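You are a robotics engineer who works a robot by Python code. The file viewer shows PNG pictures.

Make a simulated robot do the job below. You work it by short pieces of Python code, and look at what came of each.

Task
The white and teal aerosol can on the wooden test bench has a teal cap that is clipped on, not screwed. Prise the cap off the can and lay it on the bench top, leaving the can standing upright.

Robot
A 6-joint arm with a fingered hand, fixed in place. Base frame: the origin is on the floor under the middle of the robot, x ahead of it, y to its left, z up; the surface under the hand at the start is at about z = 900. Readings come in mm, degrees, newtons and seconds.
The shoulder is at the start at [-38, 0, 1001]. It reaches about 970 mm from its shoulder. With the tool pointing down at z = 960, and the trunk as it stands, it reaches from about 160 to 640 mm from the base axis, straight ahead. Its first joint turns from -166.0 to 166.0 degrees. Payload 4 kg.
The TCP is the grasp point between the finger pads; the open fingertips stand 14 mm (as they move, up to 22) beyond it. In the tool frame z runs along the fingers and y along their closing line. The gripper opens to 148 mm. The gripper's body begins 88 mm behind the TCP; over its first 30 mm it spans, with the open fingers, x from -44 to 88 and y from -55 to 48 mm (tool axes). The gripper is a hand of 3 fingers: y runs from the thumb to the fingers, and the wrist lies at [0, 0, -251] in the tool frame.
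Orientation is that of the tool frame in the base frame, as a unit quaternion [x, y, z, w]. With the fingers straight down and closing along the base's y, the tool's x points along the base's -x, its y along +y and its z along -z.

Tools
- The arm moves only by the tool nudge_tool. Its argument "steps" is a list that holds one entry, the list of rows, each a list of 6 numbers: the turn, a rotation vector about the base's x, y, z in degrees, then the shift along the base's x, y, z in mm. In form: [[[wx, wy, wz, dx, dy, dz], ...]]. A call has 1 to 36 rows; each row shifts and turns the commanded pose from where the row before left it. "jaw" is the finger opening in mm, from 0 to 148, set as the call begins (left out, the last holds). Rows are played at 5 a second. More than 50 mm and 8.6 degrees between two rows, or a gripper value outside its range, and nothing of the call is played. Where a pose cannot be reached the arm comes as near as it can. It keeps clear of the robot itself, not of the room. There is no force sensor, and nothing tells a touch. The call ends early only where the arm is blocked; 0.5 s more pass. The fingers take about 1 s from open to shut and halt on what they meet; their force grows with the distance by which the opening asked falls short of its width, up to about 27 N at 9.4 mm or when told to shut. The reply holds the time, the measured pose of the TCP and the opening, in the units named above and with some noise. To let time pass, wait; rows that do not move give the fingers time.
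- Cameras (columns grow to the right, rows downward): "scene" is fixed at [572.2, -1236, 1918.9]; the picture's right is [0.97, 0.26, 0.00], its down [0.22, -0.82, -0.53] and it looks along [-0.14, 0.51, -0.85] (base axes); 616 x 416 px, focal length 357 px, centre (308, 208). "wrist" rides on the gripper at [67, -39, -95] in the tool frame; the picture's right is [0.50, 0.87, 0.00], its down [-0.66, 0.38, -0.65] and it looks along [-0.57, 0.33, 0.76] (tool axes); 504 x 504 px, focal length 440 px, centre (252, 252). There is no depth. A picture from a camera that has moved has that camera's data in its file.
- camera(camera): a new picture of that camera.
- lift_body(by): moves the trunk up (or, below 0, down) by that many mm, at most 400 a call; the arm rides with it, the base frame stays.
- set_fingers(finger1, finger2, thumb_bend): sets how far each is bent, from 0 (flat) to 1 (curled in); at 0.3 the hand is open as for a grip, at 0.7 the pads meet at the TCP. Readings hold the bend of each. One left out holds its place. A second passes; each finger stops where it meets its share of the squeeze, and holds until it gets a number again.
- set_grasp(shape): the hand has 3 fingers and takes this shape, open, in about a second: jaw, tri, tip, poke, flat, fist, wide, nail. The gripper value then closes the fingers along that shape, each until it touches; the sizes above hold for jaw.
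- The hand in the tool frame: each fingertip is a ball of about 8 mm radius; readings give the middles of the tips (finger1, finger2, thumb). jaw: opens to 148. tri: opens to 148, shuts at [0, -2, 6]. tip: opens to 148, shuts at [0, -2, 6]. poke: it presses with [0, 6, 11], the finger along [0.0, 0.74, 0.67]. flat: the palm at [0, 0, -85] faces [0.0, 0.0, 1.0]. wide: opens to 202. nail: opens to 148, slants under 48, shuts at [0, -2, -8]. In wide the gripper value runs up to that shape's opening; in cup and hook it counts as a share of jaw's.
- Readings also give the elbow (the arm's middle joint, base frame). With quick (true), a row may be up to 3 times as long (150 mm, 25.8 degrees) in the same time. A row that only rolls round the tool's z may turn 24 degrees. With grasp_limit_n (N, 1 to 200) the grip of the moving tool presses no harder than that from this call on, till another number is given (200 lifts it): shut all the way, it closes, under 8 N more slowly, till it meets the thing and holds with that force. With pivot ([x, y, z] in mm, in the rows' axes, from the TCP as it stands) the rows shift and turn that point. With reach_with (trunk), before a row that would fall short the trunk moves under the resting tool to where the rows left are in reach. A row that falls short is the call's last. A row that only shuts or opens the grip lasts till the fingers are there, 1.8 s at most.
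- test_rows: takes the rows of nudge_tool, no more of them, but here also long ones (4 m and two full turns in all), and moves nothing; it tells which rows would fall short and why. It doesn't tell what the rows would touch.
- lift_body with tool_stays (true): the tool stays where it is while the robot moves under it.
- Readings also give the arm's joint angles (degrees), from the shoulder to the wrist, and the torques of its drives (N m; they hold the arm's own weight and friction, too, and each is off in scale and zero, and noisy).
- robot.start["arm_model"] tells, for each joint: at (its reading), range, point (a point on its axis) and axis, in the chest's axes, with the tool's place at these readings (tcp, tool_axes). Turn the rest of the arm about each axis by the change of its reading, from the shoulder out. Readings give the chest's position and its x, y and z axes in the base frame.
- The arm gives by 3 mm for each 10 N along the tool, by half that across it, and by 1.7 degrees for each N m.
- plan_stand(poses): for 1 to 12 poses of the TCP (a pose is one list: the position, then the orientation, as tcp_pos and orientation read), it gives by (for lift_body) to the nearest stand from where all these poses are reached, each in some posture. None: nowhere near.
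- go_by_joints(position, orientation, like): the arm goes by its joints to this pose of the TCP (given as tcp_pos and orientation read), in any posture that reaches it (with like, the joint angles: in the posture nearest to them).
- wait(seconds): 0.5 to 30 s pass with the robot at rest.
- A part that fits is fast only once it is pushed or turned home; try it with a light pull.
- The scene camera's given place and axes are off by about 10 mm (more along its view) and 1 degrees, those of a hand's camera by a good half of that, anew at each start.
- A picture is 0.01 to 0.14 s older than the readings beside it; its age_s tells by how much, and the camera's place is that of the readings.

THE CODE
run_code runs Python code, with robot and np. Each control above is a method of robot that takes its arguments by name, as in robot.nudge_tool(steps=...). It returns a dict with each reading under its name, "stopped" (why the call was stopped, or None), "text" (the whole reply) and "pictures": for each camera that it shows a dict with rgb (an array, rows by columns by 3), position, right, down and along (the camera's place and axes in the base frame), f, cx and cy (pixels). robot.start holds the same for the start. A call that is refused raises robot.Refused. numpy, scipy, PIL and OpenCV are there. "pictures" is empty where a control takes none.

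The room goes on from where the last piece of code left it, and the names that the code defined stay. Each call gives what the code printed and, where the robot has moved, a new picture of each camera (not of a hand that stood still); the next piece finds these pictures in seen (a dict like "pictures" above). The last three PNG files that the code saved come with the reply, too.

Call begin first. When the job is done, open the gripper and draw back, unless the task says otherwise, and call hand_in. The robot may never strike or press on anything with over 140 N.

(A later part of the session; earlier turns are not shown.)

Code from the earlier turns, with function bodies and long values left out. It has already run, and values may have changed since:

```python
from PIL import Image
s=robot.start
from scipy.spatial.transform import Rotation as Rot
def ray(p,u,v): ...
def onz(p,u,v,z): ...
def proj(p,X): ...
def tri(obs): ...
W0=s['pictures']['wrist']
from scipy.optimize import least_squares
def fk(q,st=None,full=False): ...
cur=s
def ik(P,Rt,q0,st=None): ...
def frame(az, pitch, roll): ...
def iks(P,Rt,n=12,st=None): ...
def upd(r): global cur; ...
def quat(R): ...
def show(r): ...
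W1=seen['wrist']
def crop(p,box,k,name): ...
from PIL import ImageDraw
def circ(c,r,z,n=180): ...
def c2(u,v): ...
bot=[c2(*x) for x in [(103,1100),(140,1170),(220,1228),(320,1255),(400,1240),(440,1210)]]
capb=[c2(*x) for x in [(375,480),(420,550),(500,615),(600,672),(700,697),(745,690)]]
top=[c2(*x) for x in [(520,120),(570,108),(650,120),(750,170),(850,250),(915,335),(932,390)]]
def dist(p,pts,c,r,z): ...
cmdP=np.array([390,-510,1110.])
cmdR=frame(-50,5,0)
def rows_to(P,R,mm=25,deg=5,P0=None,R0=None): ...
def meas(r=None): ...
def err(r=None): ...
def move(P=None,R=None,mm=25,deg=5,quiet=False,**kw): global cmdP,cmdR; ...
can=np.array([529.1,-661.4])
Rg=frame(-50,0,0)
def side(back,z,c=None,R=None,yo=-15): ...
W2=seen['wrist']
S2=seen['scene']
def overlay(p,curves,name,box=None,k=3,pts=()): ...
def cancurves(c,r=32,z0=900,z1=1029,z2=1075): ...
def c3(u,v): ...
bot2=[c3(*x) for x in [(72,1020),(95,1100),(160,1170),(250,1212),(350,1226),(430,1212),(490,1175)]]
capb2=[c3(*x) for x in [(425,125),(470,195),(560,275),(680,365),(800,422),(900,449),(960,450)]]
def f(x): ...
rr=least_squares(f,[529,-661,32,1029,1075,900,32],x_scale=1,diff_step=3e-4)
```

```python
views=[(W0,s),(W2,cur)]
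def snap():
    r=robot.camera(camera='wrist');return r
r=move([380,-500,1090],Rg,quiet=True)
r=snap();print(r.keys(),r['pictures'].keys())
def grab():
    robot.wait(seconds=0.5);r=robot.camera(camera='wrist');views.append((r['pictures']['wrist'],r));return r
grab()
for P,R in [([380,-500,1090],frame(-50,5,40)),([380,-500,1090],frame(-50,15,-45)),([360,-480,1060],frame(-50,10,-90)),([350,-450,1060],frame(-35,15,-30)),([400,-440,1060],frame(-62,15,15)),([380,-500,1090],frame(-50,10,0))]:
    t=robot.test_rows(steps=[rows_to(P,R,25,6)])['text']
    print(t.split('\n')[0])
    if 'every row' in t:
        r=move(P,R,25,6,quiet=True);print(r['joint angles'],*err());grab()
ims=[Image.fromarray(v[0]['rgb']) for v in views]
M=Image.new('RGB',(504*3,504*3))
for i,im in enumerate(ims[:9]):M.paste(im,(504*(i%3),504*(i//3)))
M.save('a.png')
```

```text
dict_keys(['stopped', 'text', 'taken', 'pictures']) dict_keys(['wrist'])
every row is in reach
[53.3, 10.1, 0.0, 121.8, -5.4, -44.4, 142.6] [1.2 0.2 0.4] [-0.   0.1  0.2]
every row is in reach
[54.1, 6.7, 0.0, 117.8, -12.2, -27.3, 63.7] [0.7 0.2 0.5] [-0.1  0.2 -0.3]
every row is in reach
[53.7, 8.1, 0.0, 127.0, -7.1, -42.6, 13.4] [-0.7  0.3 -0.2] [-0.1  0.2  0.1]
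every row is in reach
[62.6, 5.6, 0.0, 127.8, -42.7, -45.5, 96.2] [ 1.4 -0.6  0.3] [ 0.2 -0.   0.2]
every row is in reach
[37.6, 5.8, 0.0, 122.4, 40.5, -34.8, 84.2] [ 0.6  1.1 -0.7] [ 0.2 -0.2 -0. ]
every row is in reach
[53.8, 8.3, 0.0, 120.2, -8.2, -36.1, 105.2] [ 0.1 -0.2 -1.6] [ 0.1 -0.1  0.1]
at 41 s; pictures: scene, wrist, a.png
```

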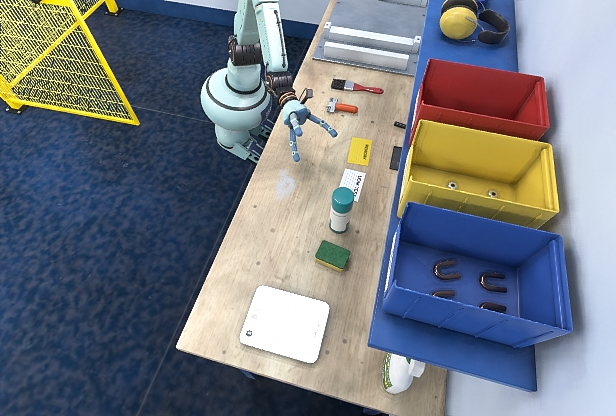

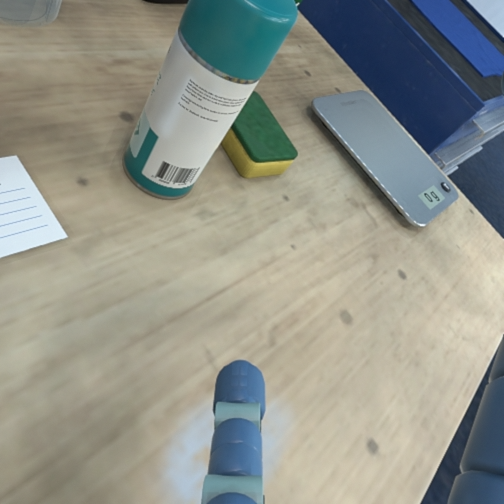

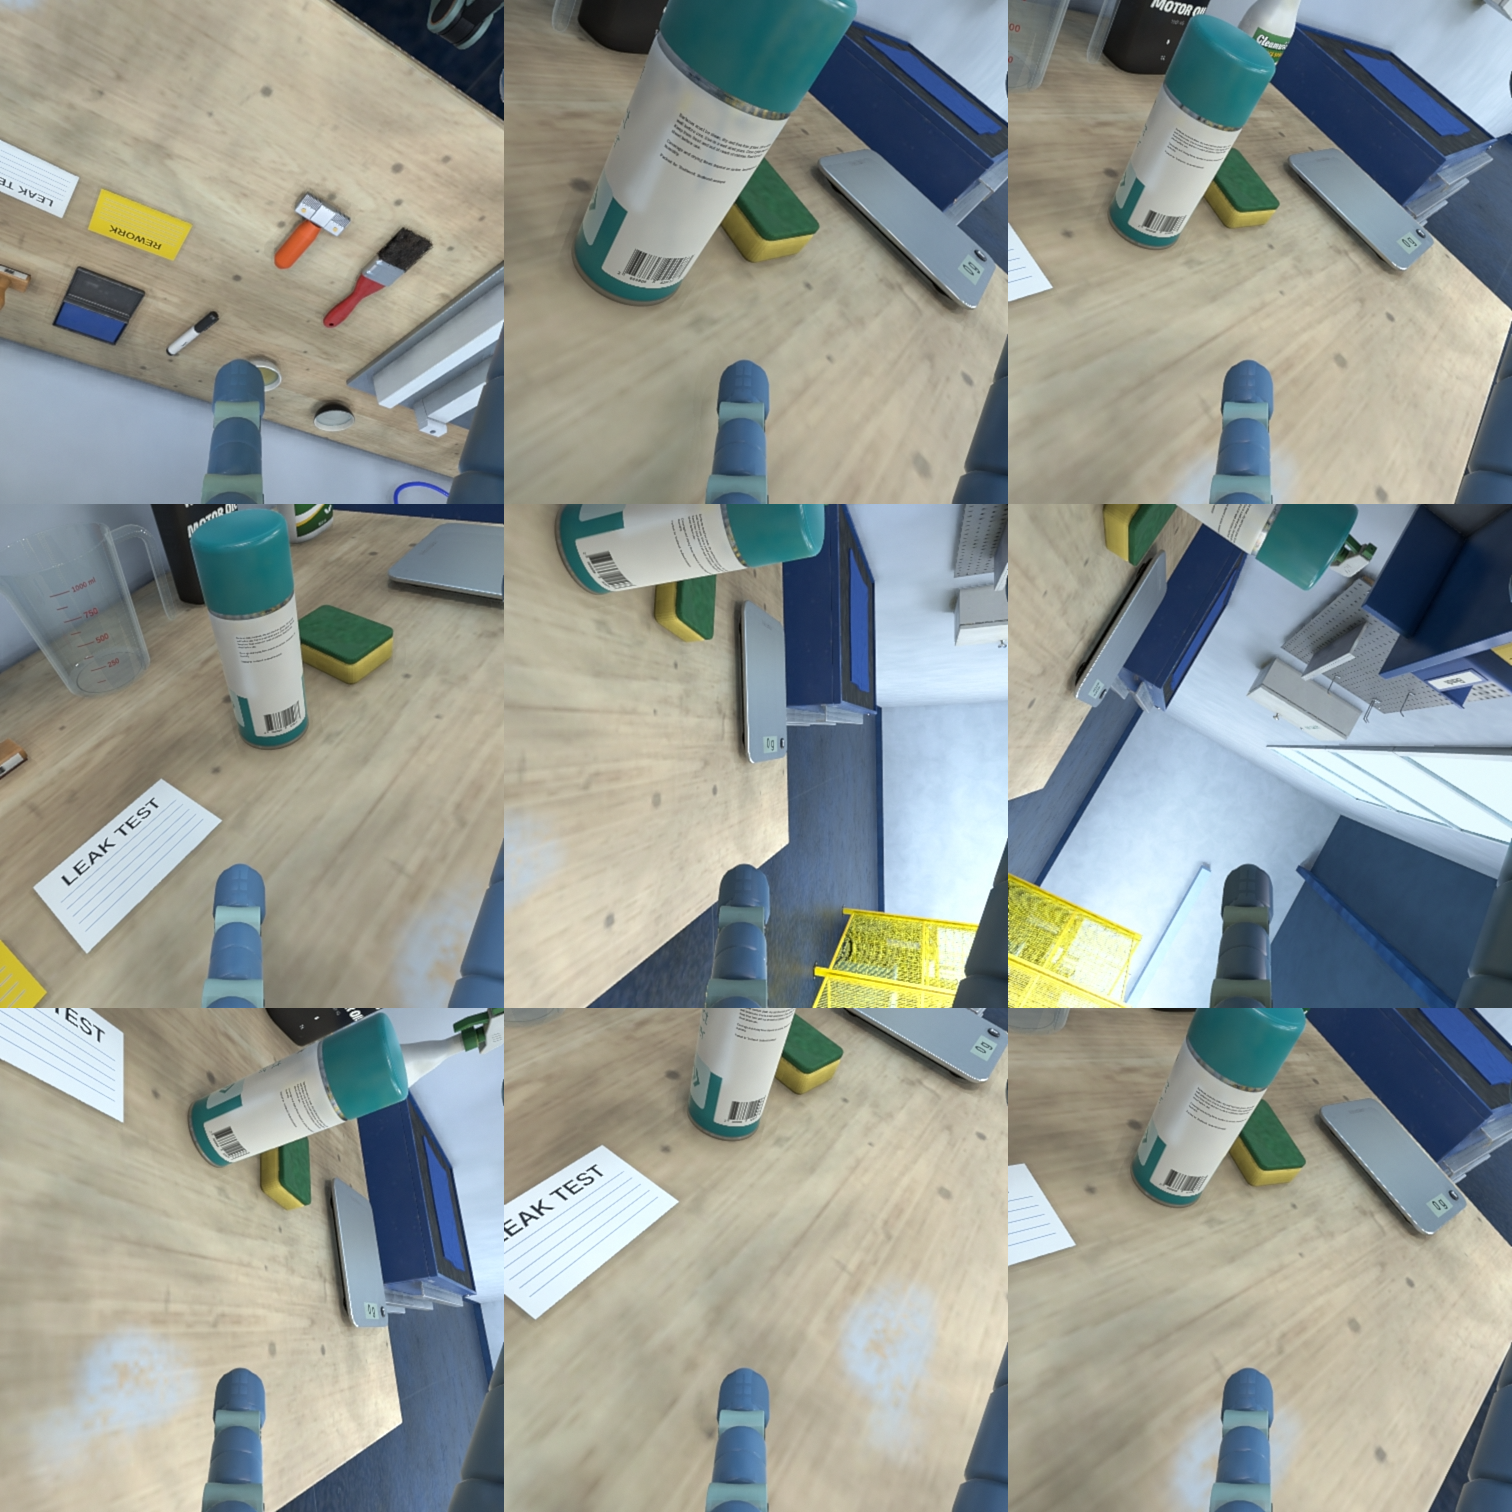

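```python
import cv2
pics=[v[0] for v in views]+[W1]
sift=cv2.SIFT_create(contrastThreshold=0.012)
mask=np.full((1008,1008),255,np.uint8);mask[700:,380:560]=0;mask[640:,880:]=0
feat=[]
for p in pics:
    g=cv2.resize(cv2.cvtColor(p['rgb'],cv2.COLOR_RGB2GRAY),None,fx=2,fy=2,interpolation=cv2.INTER_CUBIC)
    k,d=sift.detectAndCompute(g,mask);feat.append((np.array([x.pt for x in k])/2+0.125,d))
def corr(p,x):
    C=np.c_[p['right'],p['down'],p['along']];C2=C@Rot.from_rotvec(np.radians(x[3:6])).as_matrix()
    q=dict(p);q['position']=np.array(p['position'])+C@x[:3];q['right'],q['down'],q['along']=C2.T;return q
def rays(p,uv):
    d=p['along'][None]+np.outer((uv[:,0]-p['cx'])/p['f'],p['right'])+np.outer((uv[:,1]-p['cy'])/p['f'],p['down'])
    return d/np.linalg.norm(d,axis=1)[:,None]
def epi(a,b,ua,ub):
    da,db=rays(a,ua),rays(b,ub);t=b['position']-a['position'];t=t/np.linalg.norm(t)
    na=np.cross(t,da);nb=np.cross(t,db)
    e=(na*db).sum(1)
    return 440*e/np.sqrt((na**2).sum(1)+(nb**2).sum(1))
bf=cv2.BFMatcher();pairs=[]
for i in range(len(pics)):
    for j in range(i+1,len(pics)):
        if np.linalg.norm(pics[i]['position']-pics[j]['position'])<25: continue
        m=[a for a,b in bf.knnMatch(feat[i][1],feat[j][1],k=2) if a.distance<0.7*b.distance]
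        if len(m)<5: continue
        ua=feat[i][0][[a.queryIdx for a in m]];ub=feat[j][0][[a.trainIdx for a in m]]
        ok=np.abs(epi(pics[i],pics[j],ua,ub))<12
        if ok.sum()>=5: pairs.append((i,j,ua[ok],ub[ok]))
print([(i,j,len(a)) for i,j,a,b in pairs])
tip2=np.array([-71,41,6.]);Pm,Rm=meas(views[1][1])
def f(x):
    ps=[corr(p,x) for p in pics]
    return np.concatenate([epi(ps[i],ps[j],a,b)/np.sqrt(max(1,len(a)/30)) for i,j,a,b in pairs]+[x[:3]/6,x[3:]/0.6])
rr=least_squares(f,np.zeros(6),loss='soft_l1',f_scale=0.5);xc=rr.x
print(xc.round(2).tolist(),np.median(np.abs(f(np.zeros(6)))),np.median(np.abs(rr.fun)),np.sqrt(np.diag(np.linalg.inv(rr.jac.T@rr.jac))).round(2).tolist())
print(proj(corr(W2,xc),Pm+Rm@tip2))
overlay(corr(W2,xc),[],'a.png',(190,340,290,440),8,pts=[Pm+Rm@tip2])
```

```text
[(0, 3, 44), (0, 6, 8), (0, 7, 10), (1, 2, 222), (1, 3, 82), (1, 4, 210), (1, 5, 38), (1, 6, 127), (1, 7, 149), (1, 8, 189), (1, 9, 192), (2, 3, 222), (2, 4, 330), (2, 5, 43), (2, 6, 342), (2, 7, 286), (2, 9, 571), (3, 4, 127), (3, 5, 17), (3, 6, 171), (3, 7, 203), (3, 8, 209), (3, 9, 206), (4, 5, 82), (4, 6, 260), (4, 7, 274), (4, 8, 303), (4, 9, 252), (5, 6, 82), (5, 7, 38), (5, 8, 24), (5, 9, 22), (6, 7, 281), (6, 8, 290), (6, 9, 271), (7, 8, 309), (7, 9, 253)]
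[5.28, 2.13, -1.86, -0.2, -0.32, -0.68] 0.3405156047086276 0.18715192781917095 [0.27, 0.27, 0.33, 0.03, 0.05, 0.05]
[244.8 376.5]
at 41 s; pictures: a.png
```

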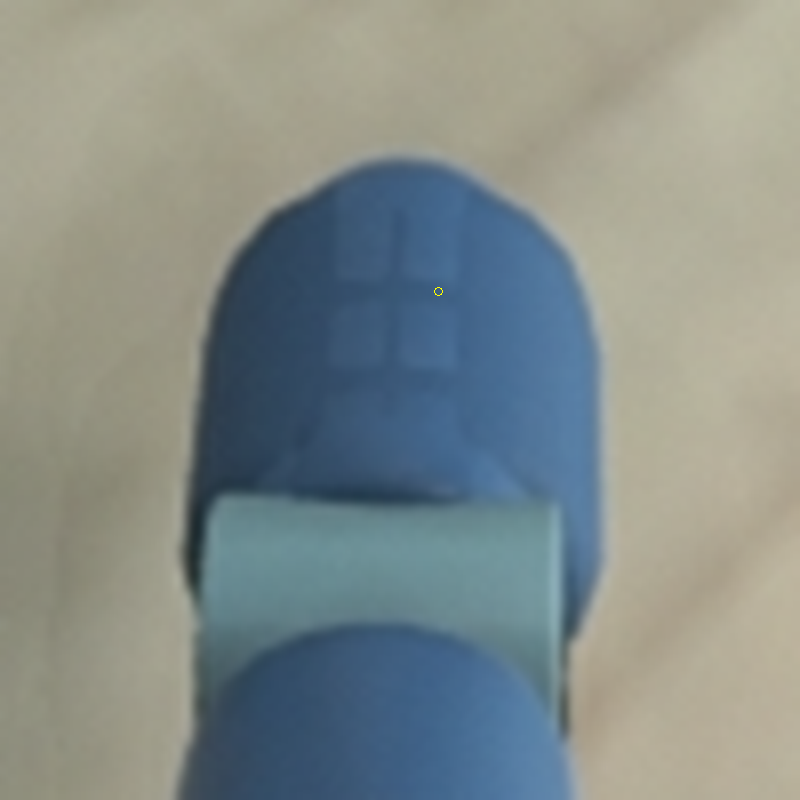

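```python
def f2(x): return np.r_[f(x),(proj(corr(W2,x),Pm+Rm@tip2)[0]-240.3)*1.0]
rr=least_squares(f2,xc,loss='soft_l1',f_scale=0.5);xc2=rr.x;print(xc2.round(2).tolist(),proj(corr(W2,xc2),Pm+Rm@tip2))
def C(p): return corr(p,xc2)
ps=[C(p) for p in pics];X=[]
for i,j,a,b in pairs:
    if np.linalg.norm(ps[i]['position']-ps[j]['position'])<80: continue
    for ua,ub in zip(a,b):
        x,e=tri([(ps[i],*ua),(ps[j],*ub)])
        if max(e)<0.5: X.append(x)
X=np.array(X);B=X[(abs(X[:,2]-900)<12)&(X[:,1]>-850)&(X[:,0]<620)];print(len(B),np.percentile(B[:,2],[10,25,50,75,90]))
L=X[(np.hypot(X[:,0]-529,X[:,1]+661)<45)&(X[:,2]>915)];print(len(L))
def dist(p,pts,c,r,z):
    uv=proj(p,circ(c,r,z,720));out=[]
    for x in pts:
        a=uv[:-1];b=uv[1:];t=np.clip(((x-a)*(b-a)).sum(1)/((b-a)**2).sum(1),0,1);q=a+(b-a)*t[:,None];d=np.linalg.norm(q-x,axis=1);k=d.argmin()
        e=(b-a)[k];g=(x-q[k]);out.append(d[k]*np.sign(e[0]*g[1]-e[1]*g[0]))
    return out
w1,w2=C(W1),C(W2)
def fc(x): return np.r_[dist(w1,bot,x[:2],x[2],x[5]),dist(w1,capb,x[:2],x[6],x[3]),dist(w1,top,x[:2],x[6]-1,x[4]-1),dist(w2,bot2,x[:2],x[2],x[5]),dist(w2,capb2,x[:2],x[6],x[3])]
rr=least_squares(fc,[529,-661,32,1029,1075,900,32]);print(rr.x,rr.fun)
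print(np.percentile(np.hypot(*(L[:,:2]-rr.x[:2]).T),[10,50,90]))
x=rr.x
overlay(ps[3],cancurves(x[:2],x[2],x[5],x[3],x[4]),'a.png',(150,0,400,260),5)
```

```text
[5.33, 2.13, -1.85, -0.2, -0.32, -0.69] [244.7 376.5]
580 [896.2 897.5 899.6 902.  903.7]
188
[ 527.  -663.5   33.9 1027.5 1073.2  894.3   33.2] [-2.3 -2.  -2.2 -1.8 -1.2  0.  -0.5 -0.5 -1.2 -0.5  0.1  0.  -1.2 -0.5  1.   1.   0.3 -0.8 -0.8 -0.4  1.6  2.3  1.1  0.1  0.1  1.2  1.6  0.8 -0.6
  0.6 -0.2 -0.8  0.9]
[31.4 37.3 41.8]
at 41 s; pictures: a.png
```

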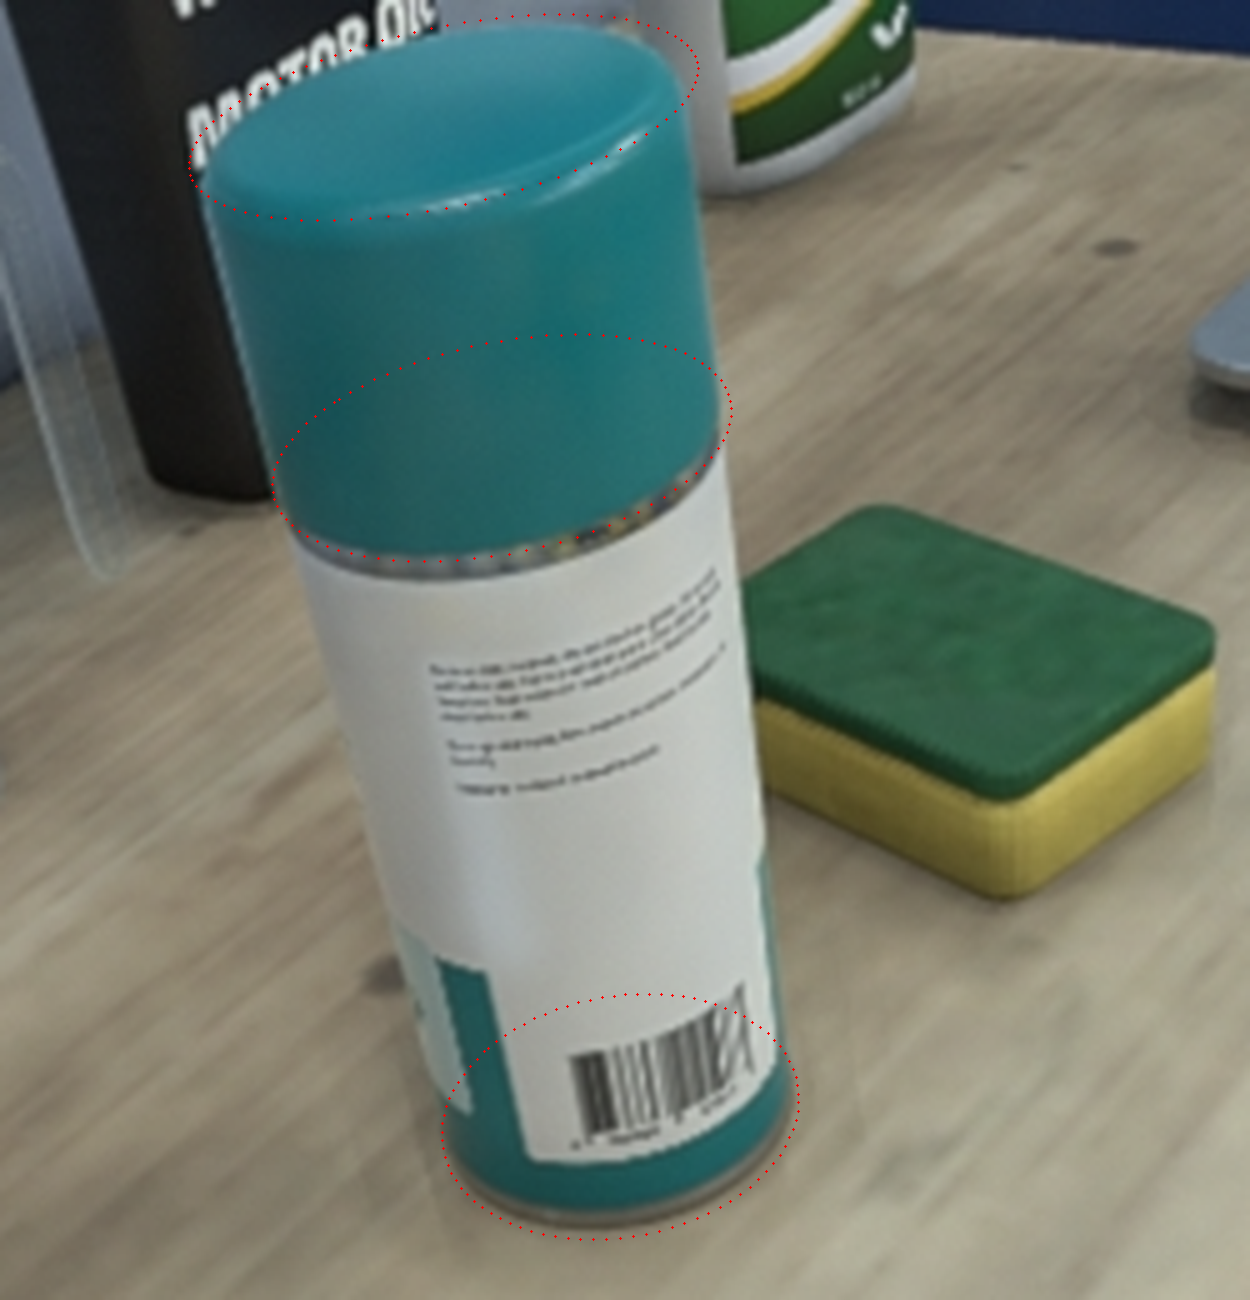

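```python
def c4(u,v): return (150+u/5,v/5)
bot3=[c4(*x) for x in [(450,1135),(480,1185),(540,1218),(600,1227),(680,1213),(750,1175),(788,1115)]]
capb3=[c4(*x) for x in [(290,520),(350,548),(430,555),(520,545),(610,520),(680,480),(718,430)]]
w3=ps[3]
def fc(x): return np.r_[dist(w1,bot,x[:2],x[2],900),dist(w1,capb,x[:2],x[5],x[3]),dist(w1,top,x[:2],x[5]-1,x[4]-1),dist(w2,bot2,x[:2],x[2],900),dist(w2,capb2,x[:2],x[5],x[3]),dist(w3,bot3,x[:2],x[2],900),dist(w3,capb3,x[:2],x[5],x[3])]
rr=least_squares(fc,[529,-661,32,1029,1075,32]);print(rr.x,rr.fun);x=rr.x
print(np.percentile(np.hypot(*(L[:,:2]-rr.x[:2]).T),[10,50,90]))
M=Image.new('RGB',(1512,1008))
for n,i in enumerate((1,2,3,4,6,7)):
    overlay(ps[i],cancurves(x[:2],x[2],900,x[3],x[4]),'t.png',(50,0,420,370),504/370);M.paste(Image.open('t.png'),(504*(n%3),504*(n//3)))
import os;os.remove('t.png');M.save('a.png')
```

```text
[ 524.  -659.5   33.1 1029.3 1075.4   32.3] [-1.5 -1.1 -1.4 -1.1 -0.8  0.1 -0.7 -1.2 -2.1 -1.4 -0.6 -0.3 -0.5 -0.5  0.9  0.8  0.  -0.9 -0.5  0.3  2.6  3.3  2.   0.8  0.4  0.9  2.6  1.6  0.2
  1.3  0.4 -0.3  1.1 -2.4 -3.  -2.2 -1.4 -1.  -0.4 -0.5 -0.4 -1.2 -1.4 -1.3 -0.6 -0.1  0.3]
[27.1 32.9 37. ]
at 41 s; pictures: a.png
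```

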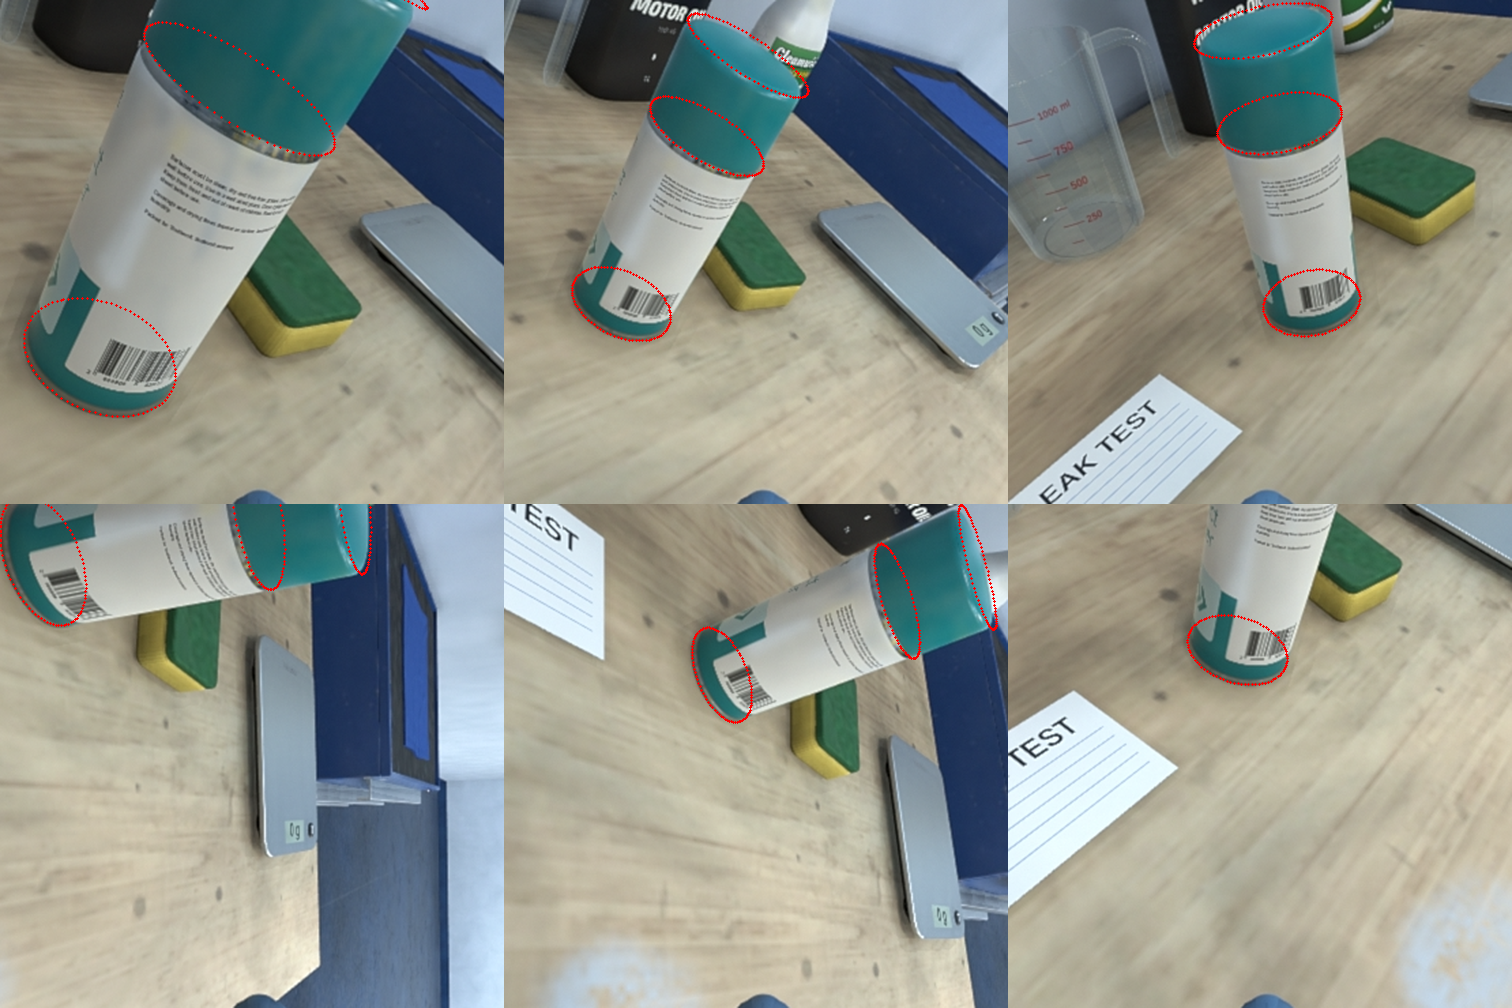

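```python
can0=np.array([524.,-659.5]);can=can0.copy()
r=move(side(110,1030,yo=-18),Rg,jaw=120,quiet=True)
r=move(side(70,985,yo=-18),Rg,mm=12)
r=upd(robot.wait(seconds=0.5));show(r)
print(robot.test_rows(steps=[rows_to(side(0,985,yo=-18),Rg)])['text'])
```

```text
t 44.3 stopped None tcp [464.9, -616.6, 985.8] q [0.64, -0.3, 0.641, 0.298] gap 118.3 bend [0.38, 0.38, 0.38]
  tips [[58.7, 34.2, 5.7], [-57.9, 34.1, 5.3], [-0.3, -67.9, 6.1]] 
  joints [51.4, 39.6, 0.0, 94.2, -1.0, -51.1, 99.5] torq [2.47, -21.56, -0.39, -6.25, 0.08, -1.03, 0.11]
  err [-0.3  0.8  0.8] [ 0.1 -0.1 -0. ]
t 44.8 stopped None tcp [464.8, -616.6, 985.9] q [0.641, -0.299, 0.641, 0.299] gap 118.3 bend [0.38, 0.38, 0.38]
  tips [[58.7, 34.2, 5.7], [-57.9, 34.1, 5.3], [-0.3, -67.9, 6.1]] 
  joints [51.4, 39.6, 0.0, 94.3, -1.0, -51.0, 99.5] torq [2.51, -21.38, -0.07, -6.04, 0.13, -1.0, 0.09]
every row is in reach
fingertips at the last pose, as now bent (base frame): [[489.0, -698.0, 1044.0], [489.0, -698.0, 927.0], [567.0, -632.0, 985.0]]
at 45 s; pictures: scene, wrist
```

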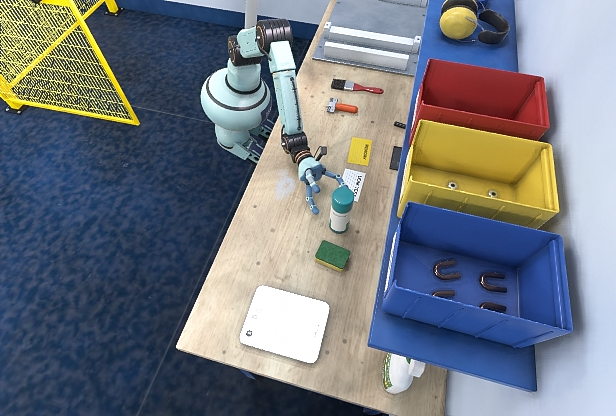

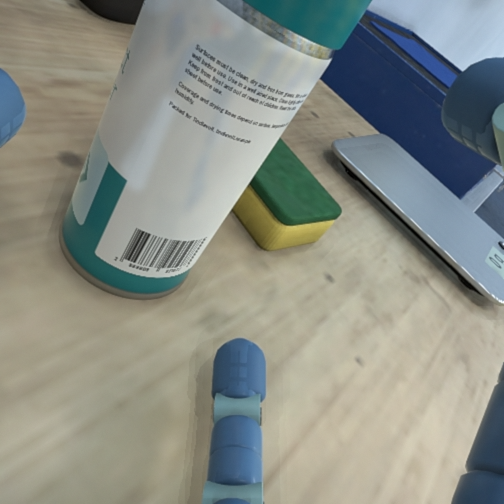

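```python
def tipsw(r=None):
    r=r or cur;p,R=meas(r);return [p+R@np.array(t) for t in r['fingertips']]
overlay(C(seen['wrist']),cancurves(can,33),'a.png',None,2,pts=tipsw())
r=move(side(0,985,yo=-18),Rg,mm=8)
```

```text
t 47.0 stopped None tcp [510.5, -673.0, 984.2] q [0.641, -0.3, 0.641, 0.298] gap 118.3 bend [0.38, 0.38, 0.38]
  tips [[58.7, 34.2, 5.7], [-57.9, 34.1, 5.3], [-0.3, -67.9, 6.1]] 
  joints [51.4, 48.4, 0.0, 75.2, -1.1, -40.8, 99.7] torq [2.51, -23.45, -0.13, -6.74, 0.15, -0.98, -0.01]
  err [ 0.3 -1.9 -0.8] [ 0.1 -0.1 -0. ]
at 47 s; pictures: scene, wrist, a.png
```

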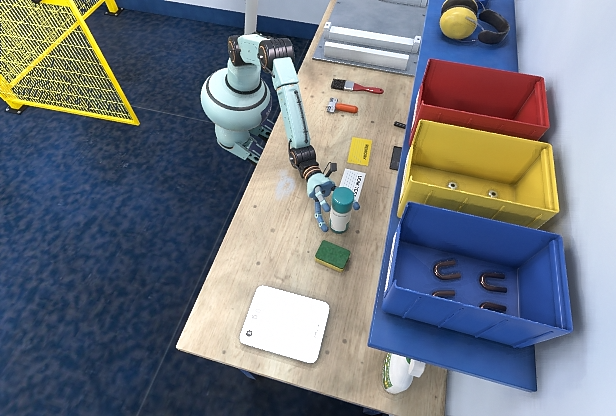

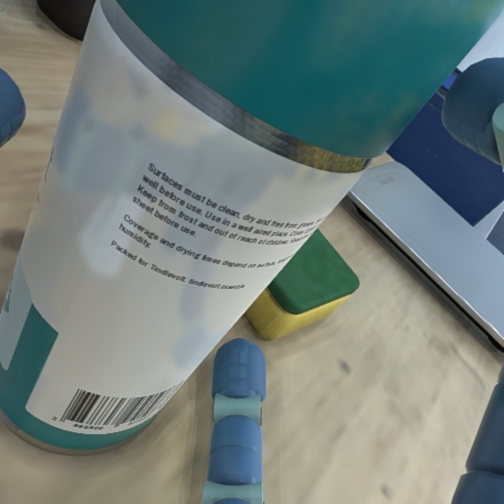

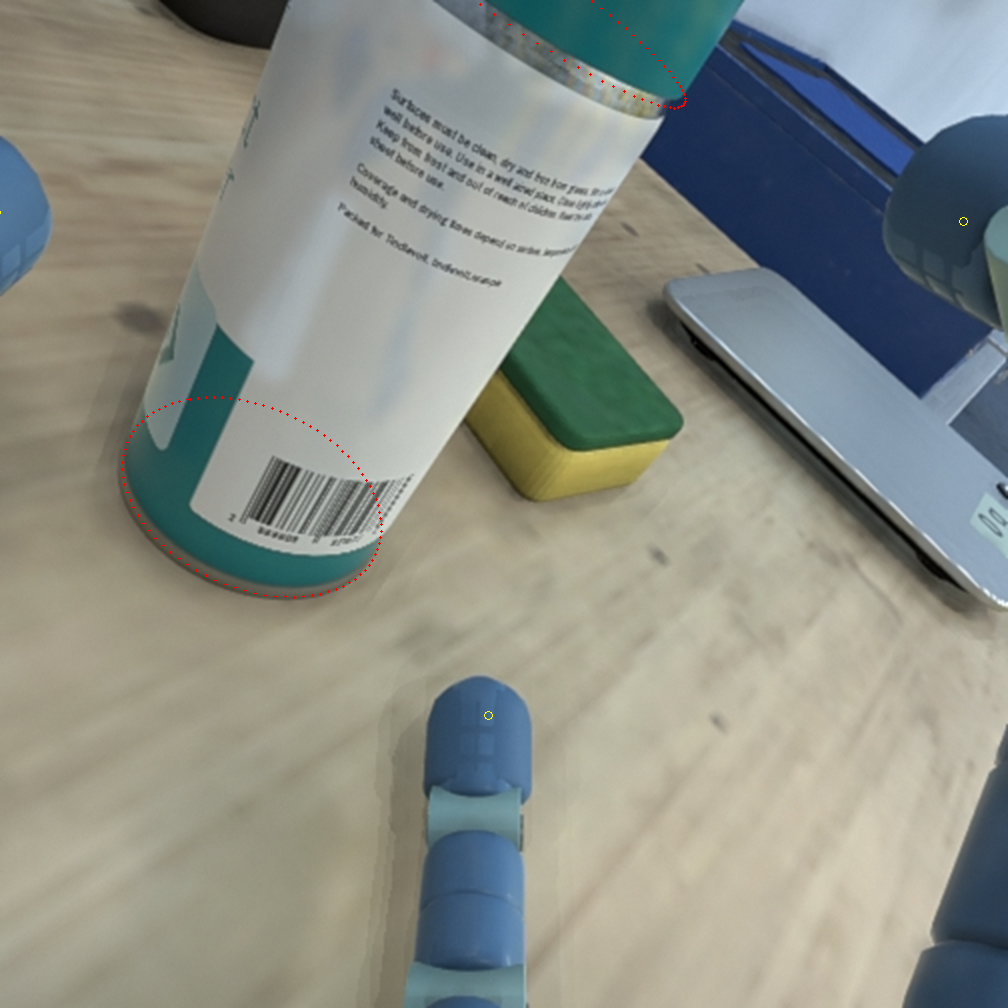

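```python
Z=[0,0,0,0,0,0]
def grip(jaw,lim=None,n=1):
    kw={} if lim is None else dict(grasp_limit_n=lim)
    r=upd(robot.nudge_tool(steps=[[Z]*n],jaw=jaw,**kw));show(r);return r
r=move(side(1,982,yo=-15),Rg,mm=3,quiet=True)
r=grip(0,7,3)
r=upd(robot.wait(seconds=1));show(r)
```

```text
t 52.3 stopped None tcp [512.0, -669.9, 981.3] q [0.641, -0.299, 0.641, 0.298] gap 74.7 bend [0.48, 0.64, 0.41]
  tips [[42.7, 23.8, 6.4], [-14.8, 11.1, 7.0], [-0.3, -67.9, 6.1]] 
  joints [51.1, 48.5, 0.0, 75.5, -0.7, -41.2, 99.4] torq [2.2, -24.83, -0.64, -7.43, -0.04, -1.31, 0.03]
t 53.3 stopped None tcp [512.2, -669.3, 981.0] q [0.641, -0.3, 0.64, 0.299] gap 64.9 bend [0.54, 0.67, 0.43]
  tips [[32.9, 19.7, 4.3], [-7.6, 13.3, 6.9], [-0.1, -62.2, 5.9]] 
  joints [51.1, 48.5, 0.0, 75.5, -0.7, -41.2, 99.4] torq [3.31, -25.73, -0.43, -7.78, 0.14, -1.61, 0.09]
at 53 s; pictures: scene, wrist
```

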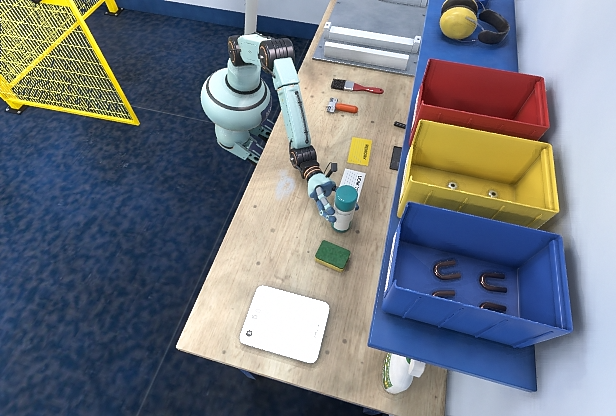

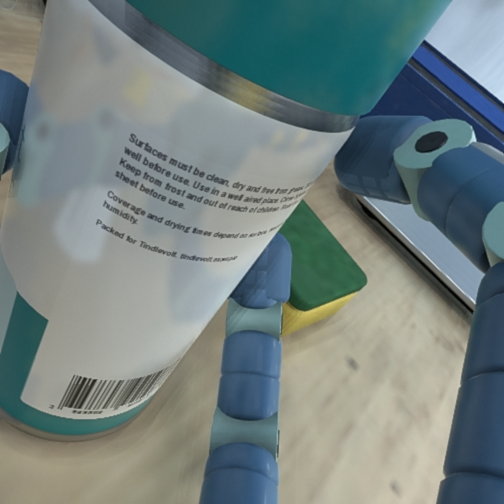

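```python
W4=C(seen['wrist']);S4=seen['scene']
overlay(W4,cancurves(can,33),'a.png',None,2.4,pts=tipsw())
crop(S4,(290,150,390,260),10,'b.png')
r=upd(robot.wait(seconds=2));show(r)
```

```text
t 55.3 stopped None tcp [512.1, -669.4, 981.1] q [0.641, -0.299, 0.641, 0.299] gap 64.0 bend [0.55, 0.68, 0.43]
  tips [[30.3, 17.6, 5.0], [-5.1, 12.8, 6.6], [-0.1, -62.2, 5.9]] 
  joints [51.1, 48.5, 0.0, 75.5, -0.7, -41.2, 99.4] torq [3.14, -25.88, -0.5, -7.78, 0.18, -1.64, 0.12]
at 55 s; pictures: scene, wrist, a.png, b.png
```

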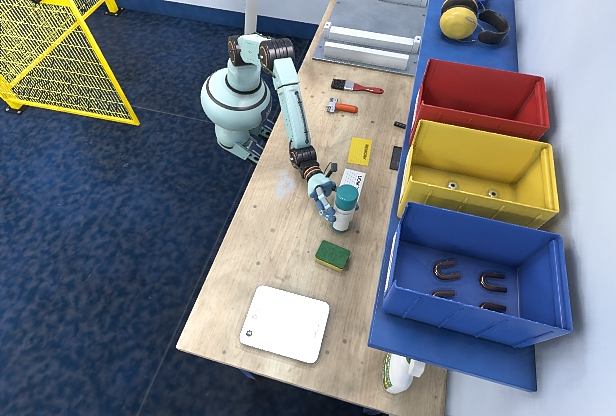

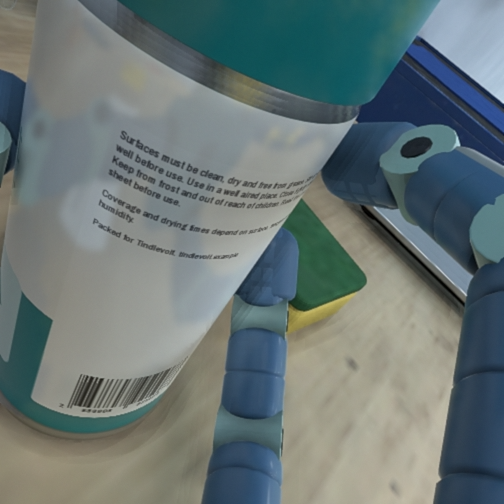

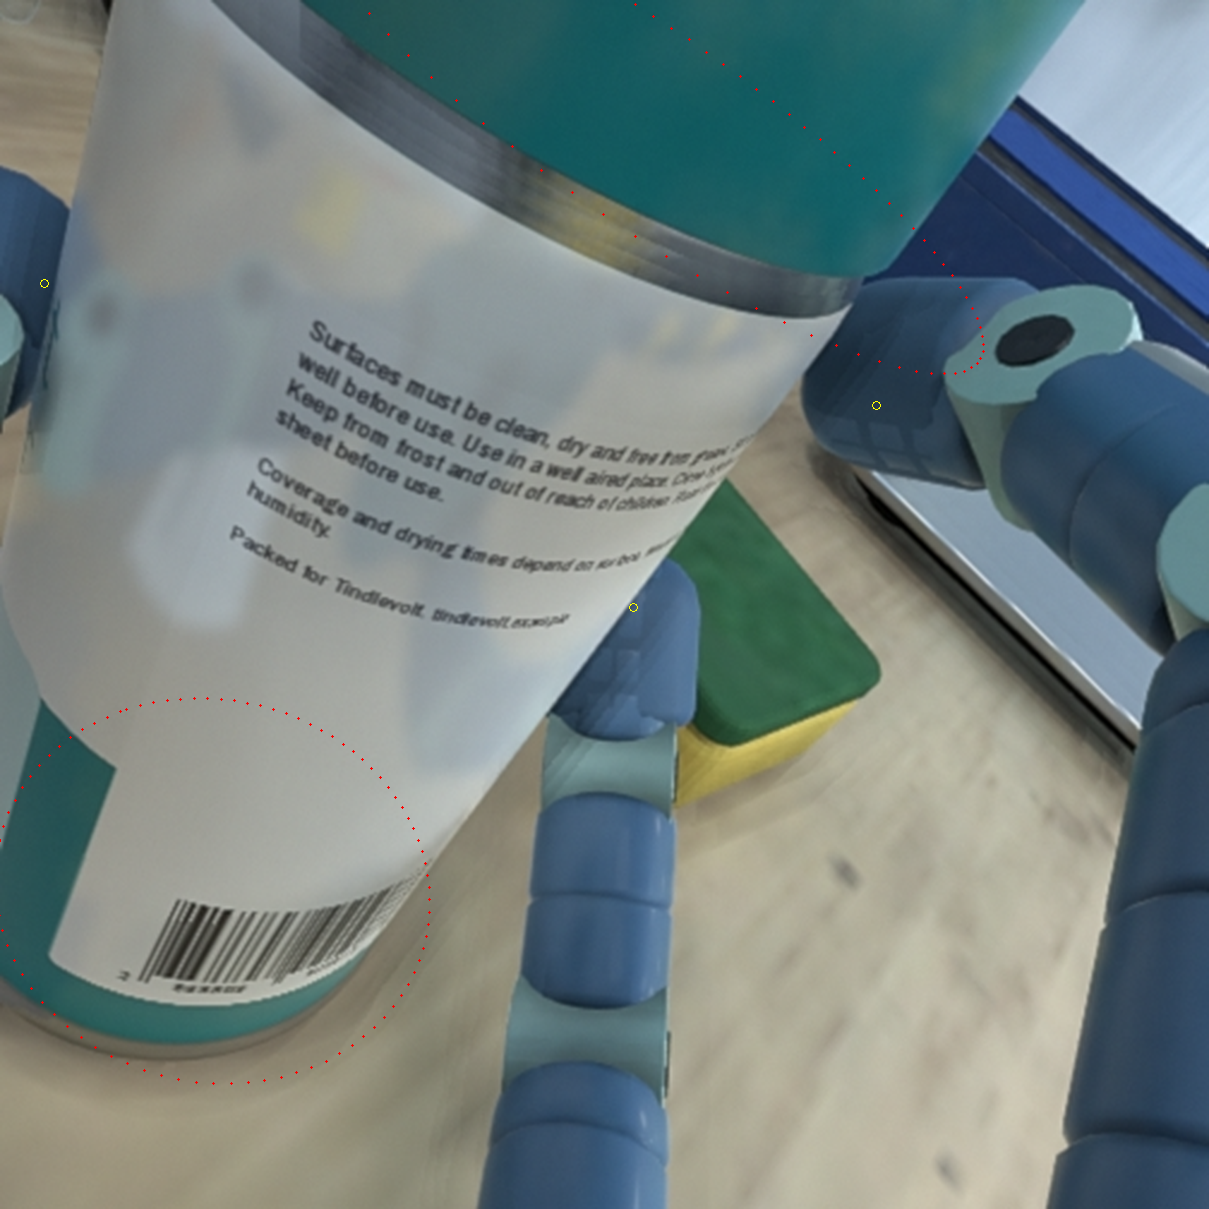

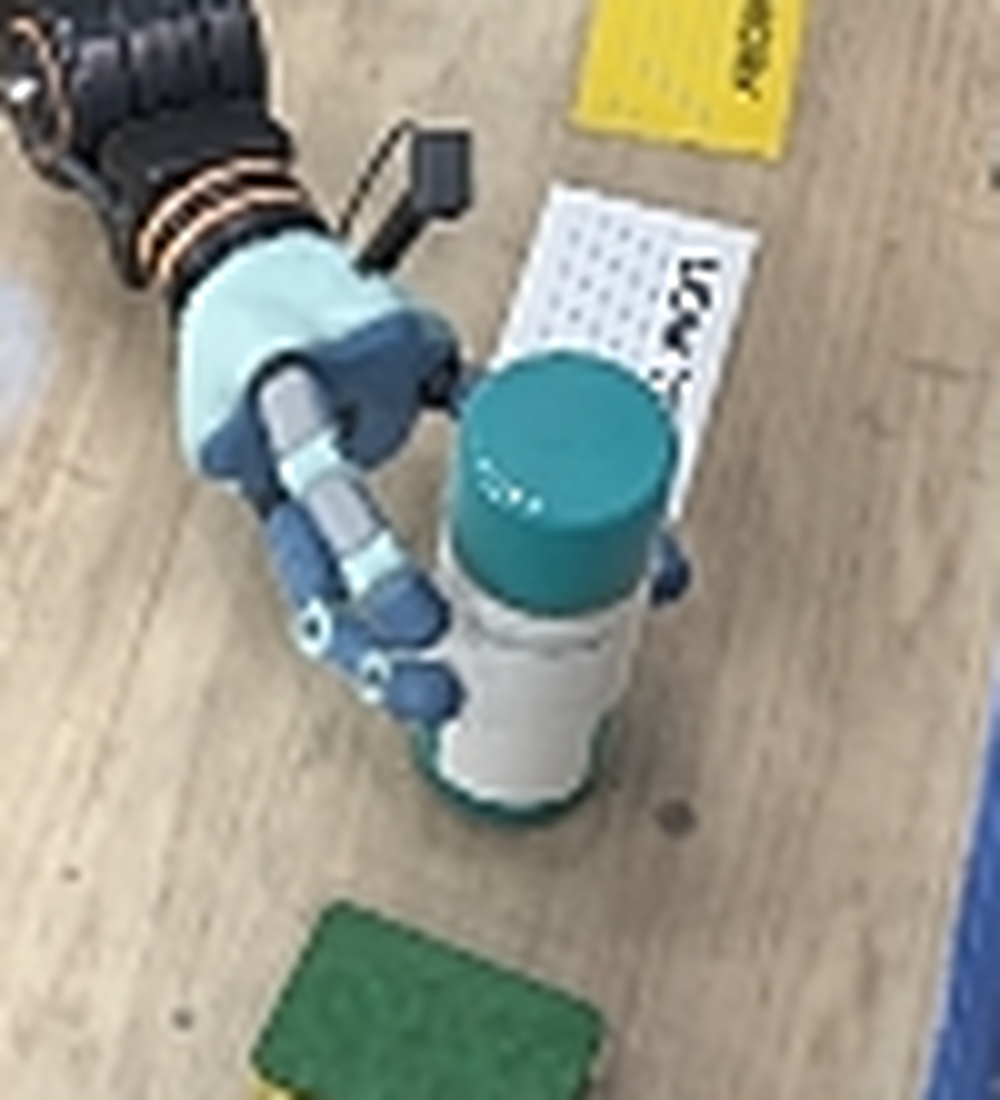

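```python
W5=C(seen['wrist']);S5=seen['scene']
crop(W5,(0,0,504,504),2.5,'a.png')
```

```text
at 55 s; pictures: a.png
```

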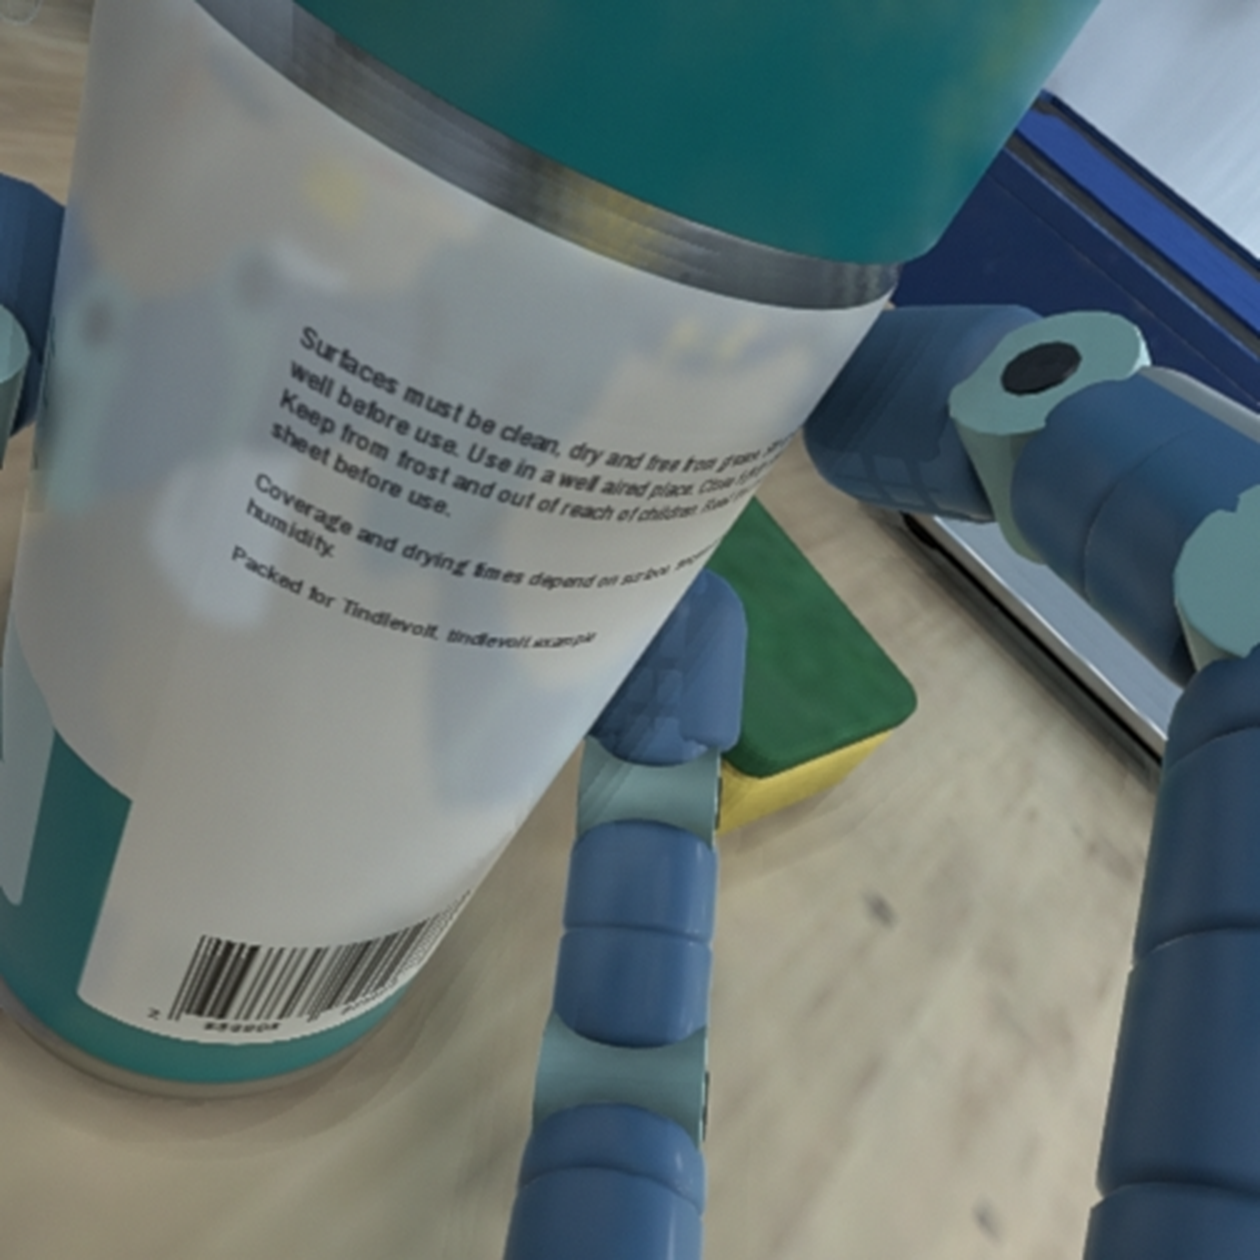

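```python
def pose_of(x): return x[:3],Rot.from_rotvec(np.radians([x[3],x[4],0])).as_matrix()
def ring(x,r,h,n=360):
    b,R=pose_of(x);return circ([0,0],r,h,n)@R.T+b
def dcurve(p,pts,cv):
    uv=proj(p,cv);out=[]
    for x in np.array(pts,float):
        a=uv[:-1];b=uv[1:];t=np.clip(((x-a)*(b-a)).sum(1)/((b-a)**2).sum(1),0,1);q=a+(b-a)*t[:,None];d=np.linalg.norm(q-x,axis=1);k=d.argmin()
        e=(b-a)[k];g=(x-q[k]);out.append(d[k]*np.sign(e[0]*g[1]-e[1]*g[0]))
    return np.array(out)
def dsil(p,pts,x,r):
    b,R=pose_of(x);a=R[:,2];out=[]
    for u,v in pts:
        o,d=ray(p,u,v);n=np.cross(d,a);n/=np.linalg.norm(n)
        out.append((abs((b-o)@n)-r)*3)
    return np.array(out)
def fitcan(p,bot=(),capb=(),sil=(),x0=None,topp=()):
    def f(x): return np.r_[dcurve(p,bot,ring(x,33,0)) if len(bot) else [],dcurve(p,capb,ring(x,32.7,129)) if len(capb) else [],dsil(p,sil,x,32.5) if len(sil) else [],dcurve(p,topp,ring(x,31,174)) if len(topp) else []]
    rr=least_squares(f,x0);print(rr.x,rr.fun);return rr.x
k=2.5
xx=fitcan(W5,np.array([(10,1010),(80,1062),(150,1090),(230,1097),(310,1078),(370,1040)])/k,np.array([(300,5),(420,98),(560,168),(700,222),(800,253),(880,264)])/k,np.array([(92,5),(68,180),(20,560),(850,355),(720,540),(480,880)])/k,np.r_[can,903,0,0])
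b,R=pose_of(xx);p,Rt=meas();print('axis',R[:,2].round(3).tolist(),'tool: base',Rt.T@(b-p),'axis',(Rt.T@R[:,2]).round(3).tolist(),'lowest',ring(xx,33,0)[:,2].min())
overlay(W5,[ring(xx,33,0),ring(xx,32.7,129)],'a.png',None,2)
```

```text
[ 528.7 -658.6  902.7   -3.9    2.3] [ 0.6 -1.  -0.1  0.6  0.7  0.1 -2.   2.7  0.7 -1.3 -0.7  0.3  0.2  0.2 -0.8  0.5  0.1 -1.6]
axis [0.039, 0.069, 0.997] tool: base [-78.4 -19.7   2.4] axis [0.997, -0.074, -0.027] lowest 900.082562890911
at 55 s; pictures: a.png
```

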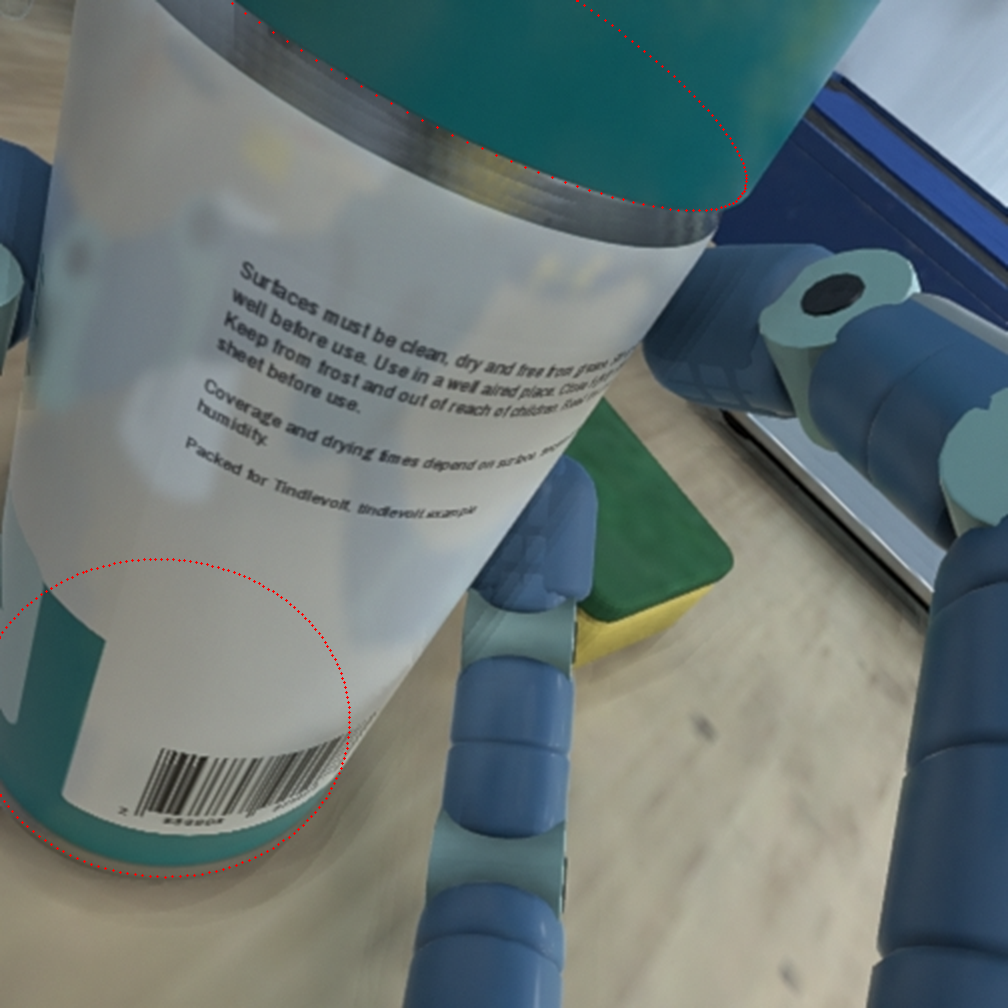

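```python
low=ring(xx,33,0);low=low[low[:,2].argmin()]
dR=R.T
P=low+dR@(cmdP-low);P[2]-=0.3
r=move(P,dR@cmdR,mm=2,deg=1.5)
r=grip(120,None,5)
```

```text
t 56.5 stopped None tcp [508.8, -674.6, 977.5] q [0.636, -0.327, 0.644, 0.271] gap 63.8 bend [0.55, 0.68, 0.43]
  tips [[30.3, 17.6, 5.0], [-3.8, 12.7, 6.8], [-0.1, -62.2, 5.9]] 
  joints [51.7, 48.9, 0.0, 74.8, -2.1, -39.7, 104.7] torq [3.63, -24.16, -0.53, -7.3, 0.03, -1.32, 0.06]
  err [ 0.1 -0.7 -0. ] [-0.1 -0.2 -0.1]
t 58.4 stopped None tcp [508.6, -674.7, 977.4] q [0.637, -0.325, 0.644, 0.272] gap 117.9 bend [0.38, 0.37, 0.39]
  tips [[59.0, 34.0, 5.8], [-59.3, 33.6, 5.7], [-0.1, -67.8, 6.5]] 
  joints [51.7, 48.9, 0.0, 74.8, -2.1, -39.7, 104.6] torq [2.9, -23.92, 0.04, -6.62, 0.09, -1.07, 0.05]
at 58 s; pictures: scene, wrist
```

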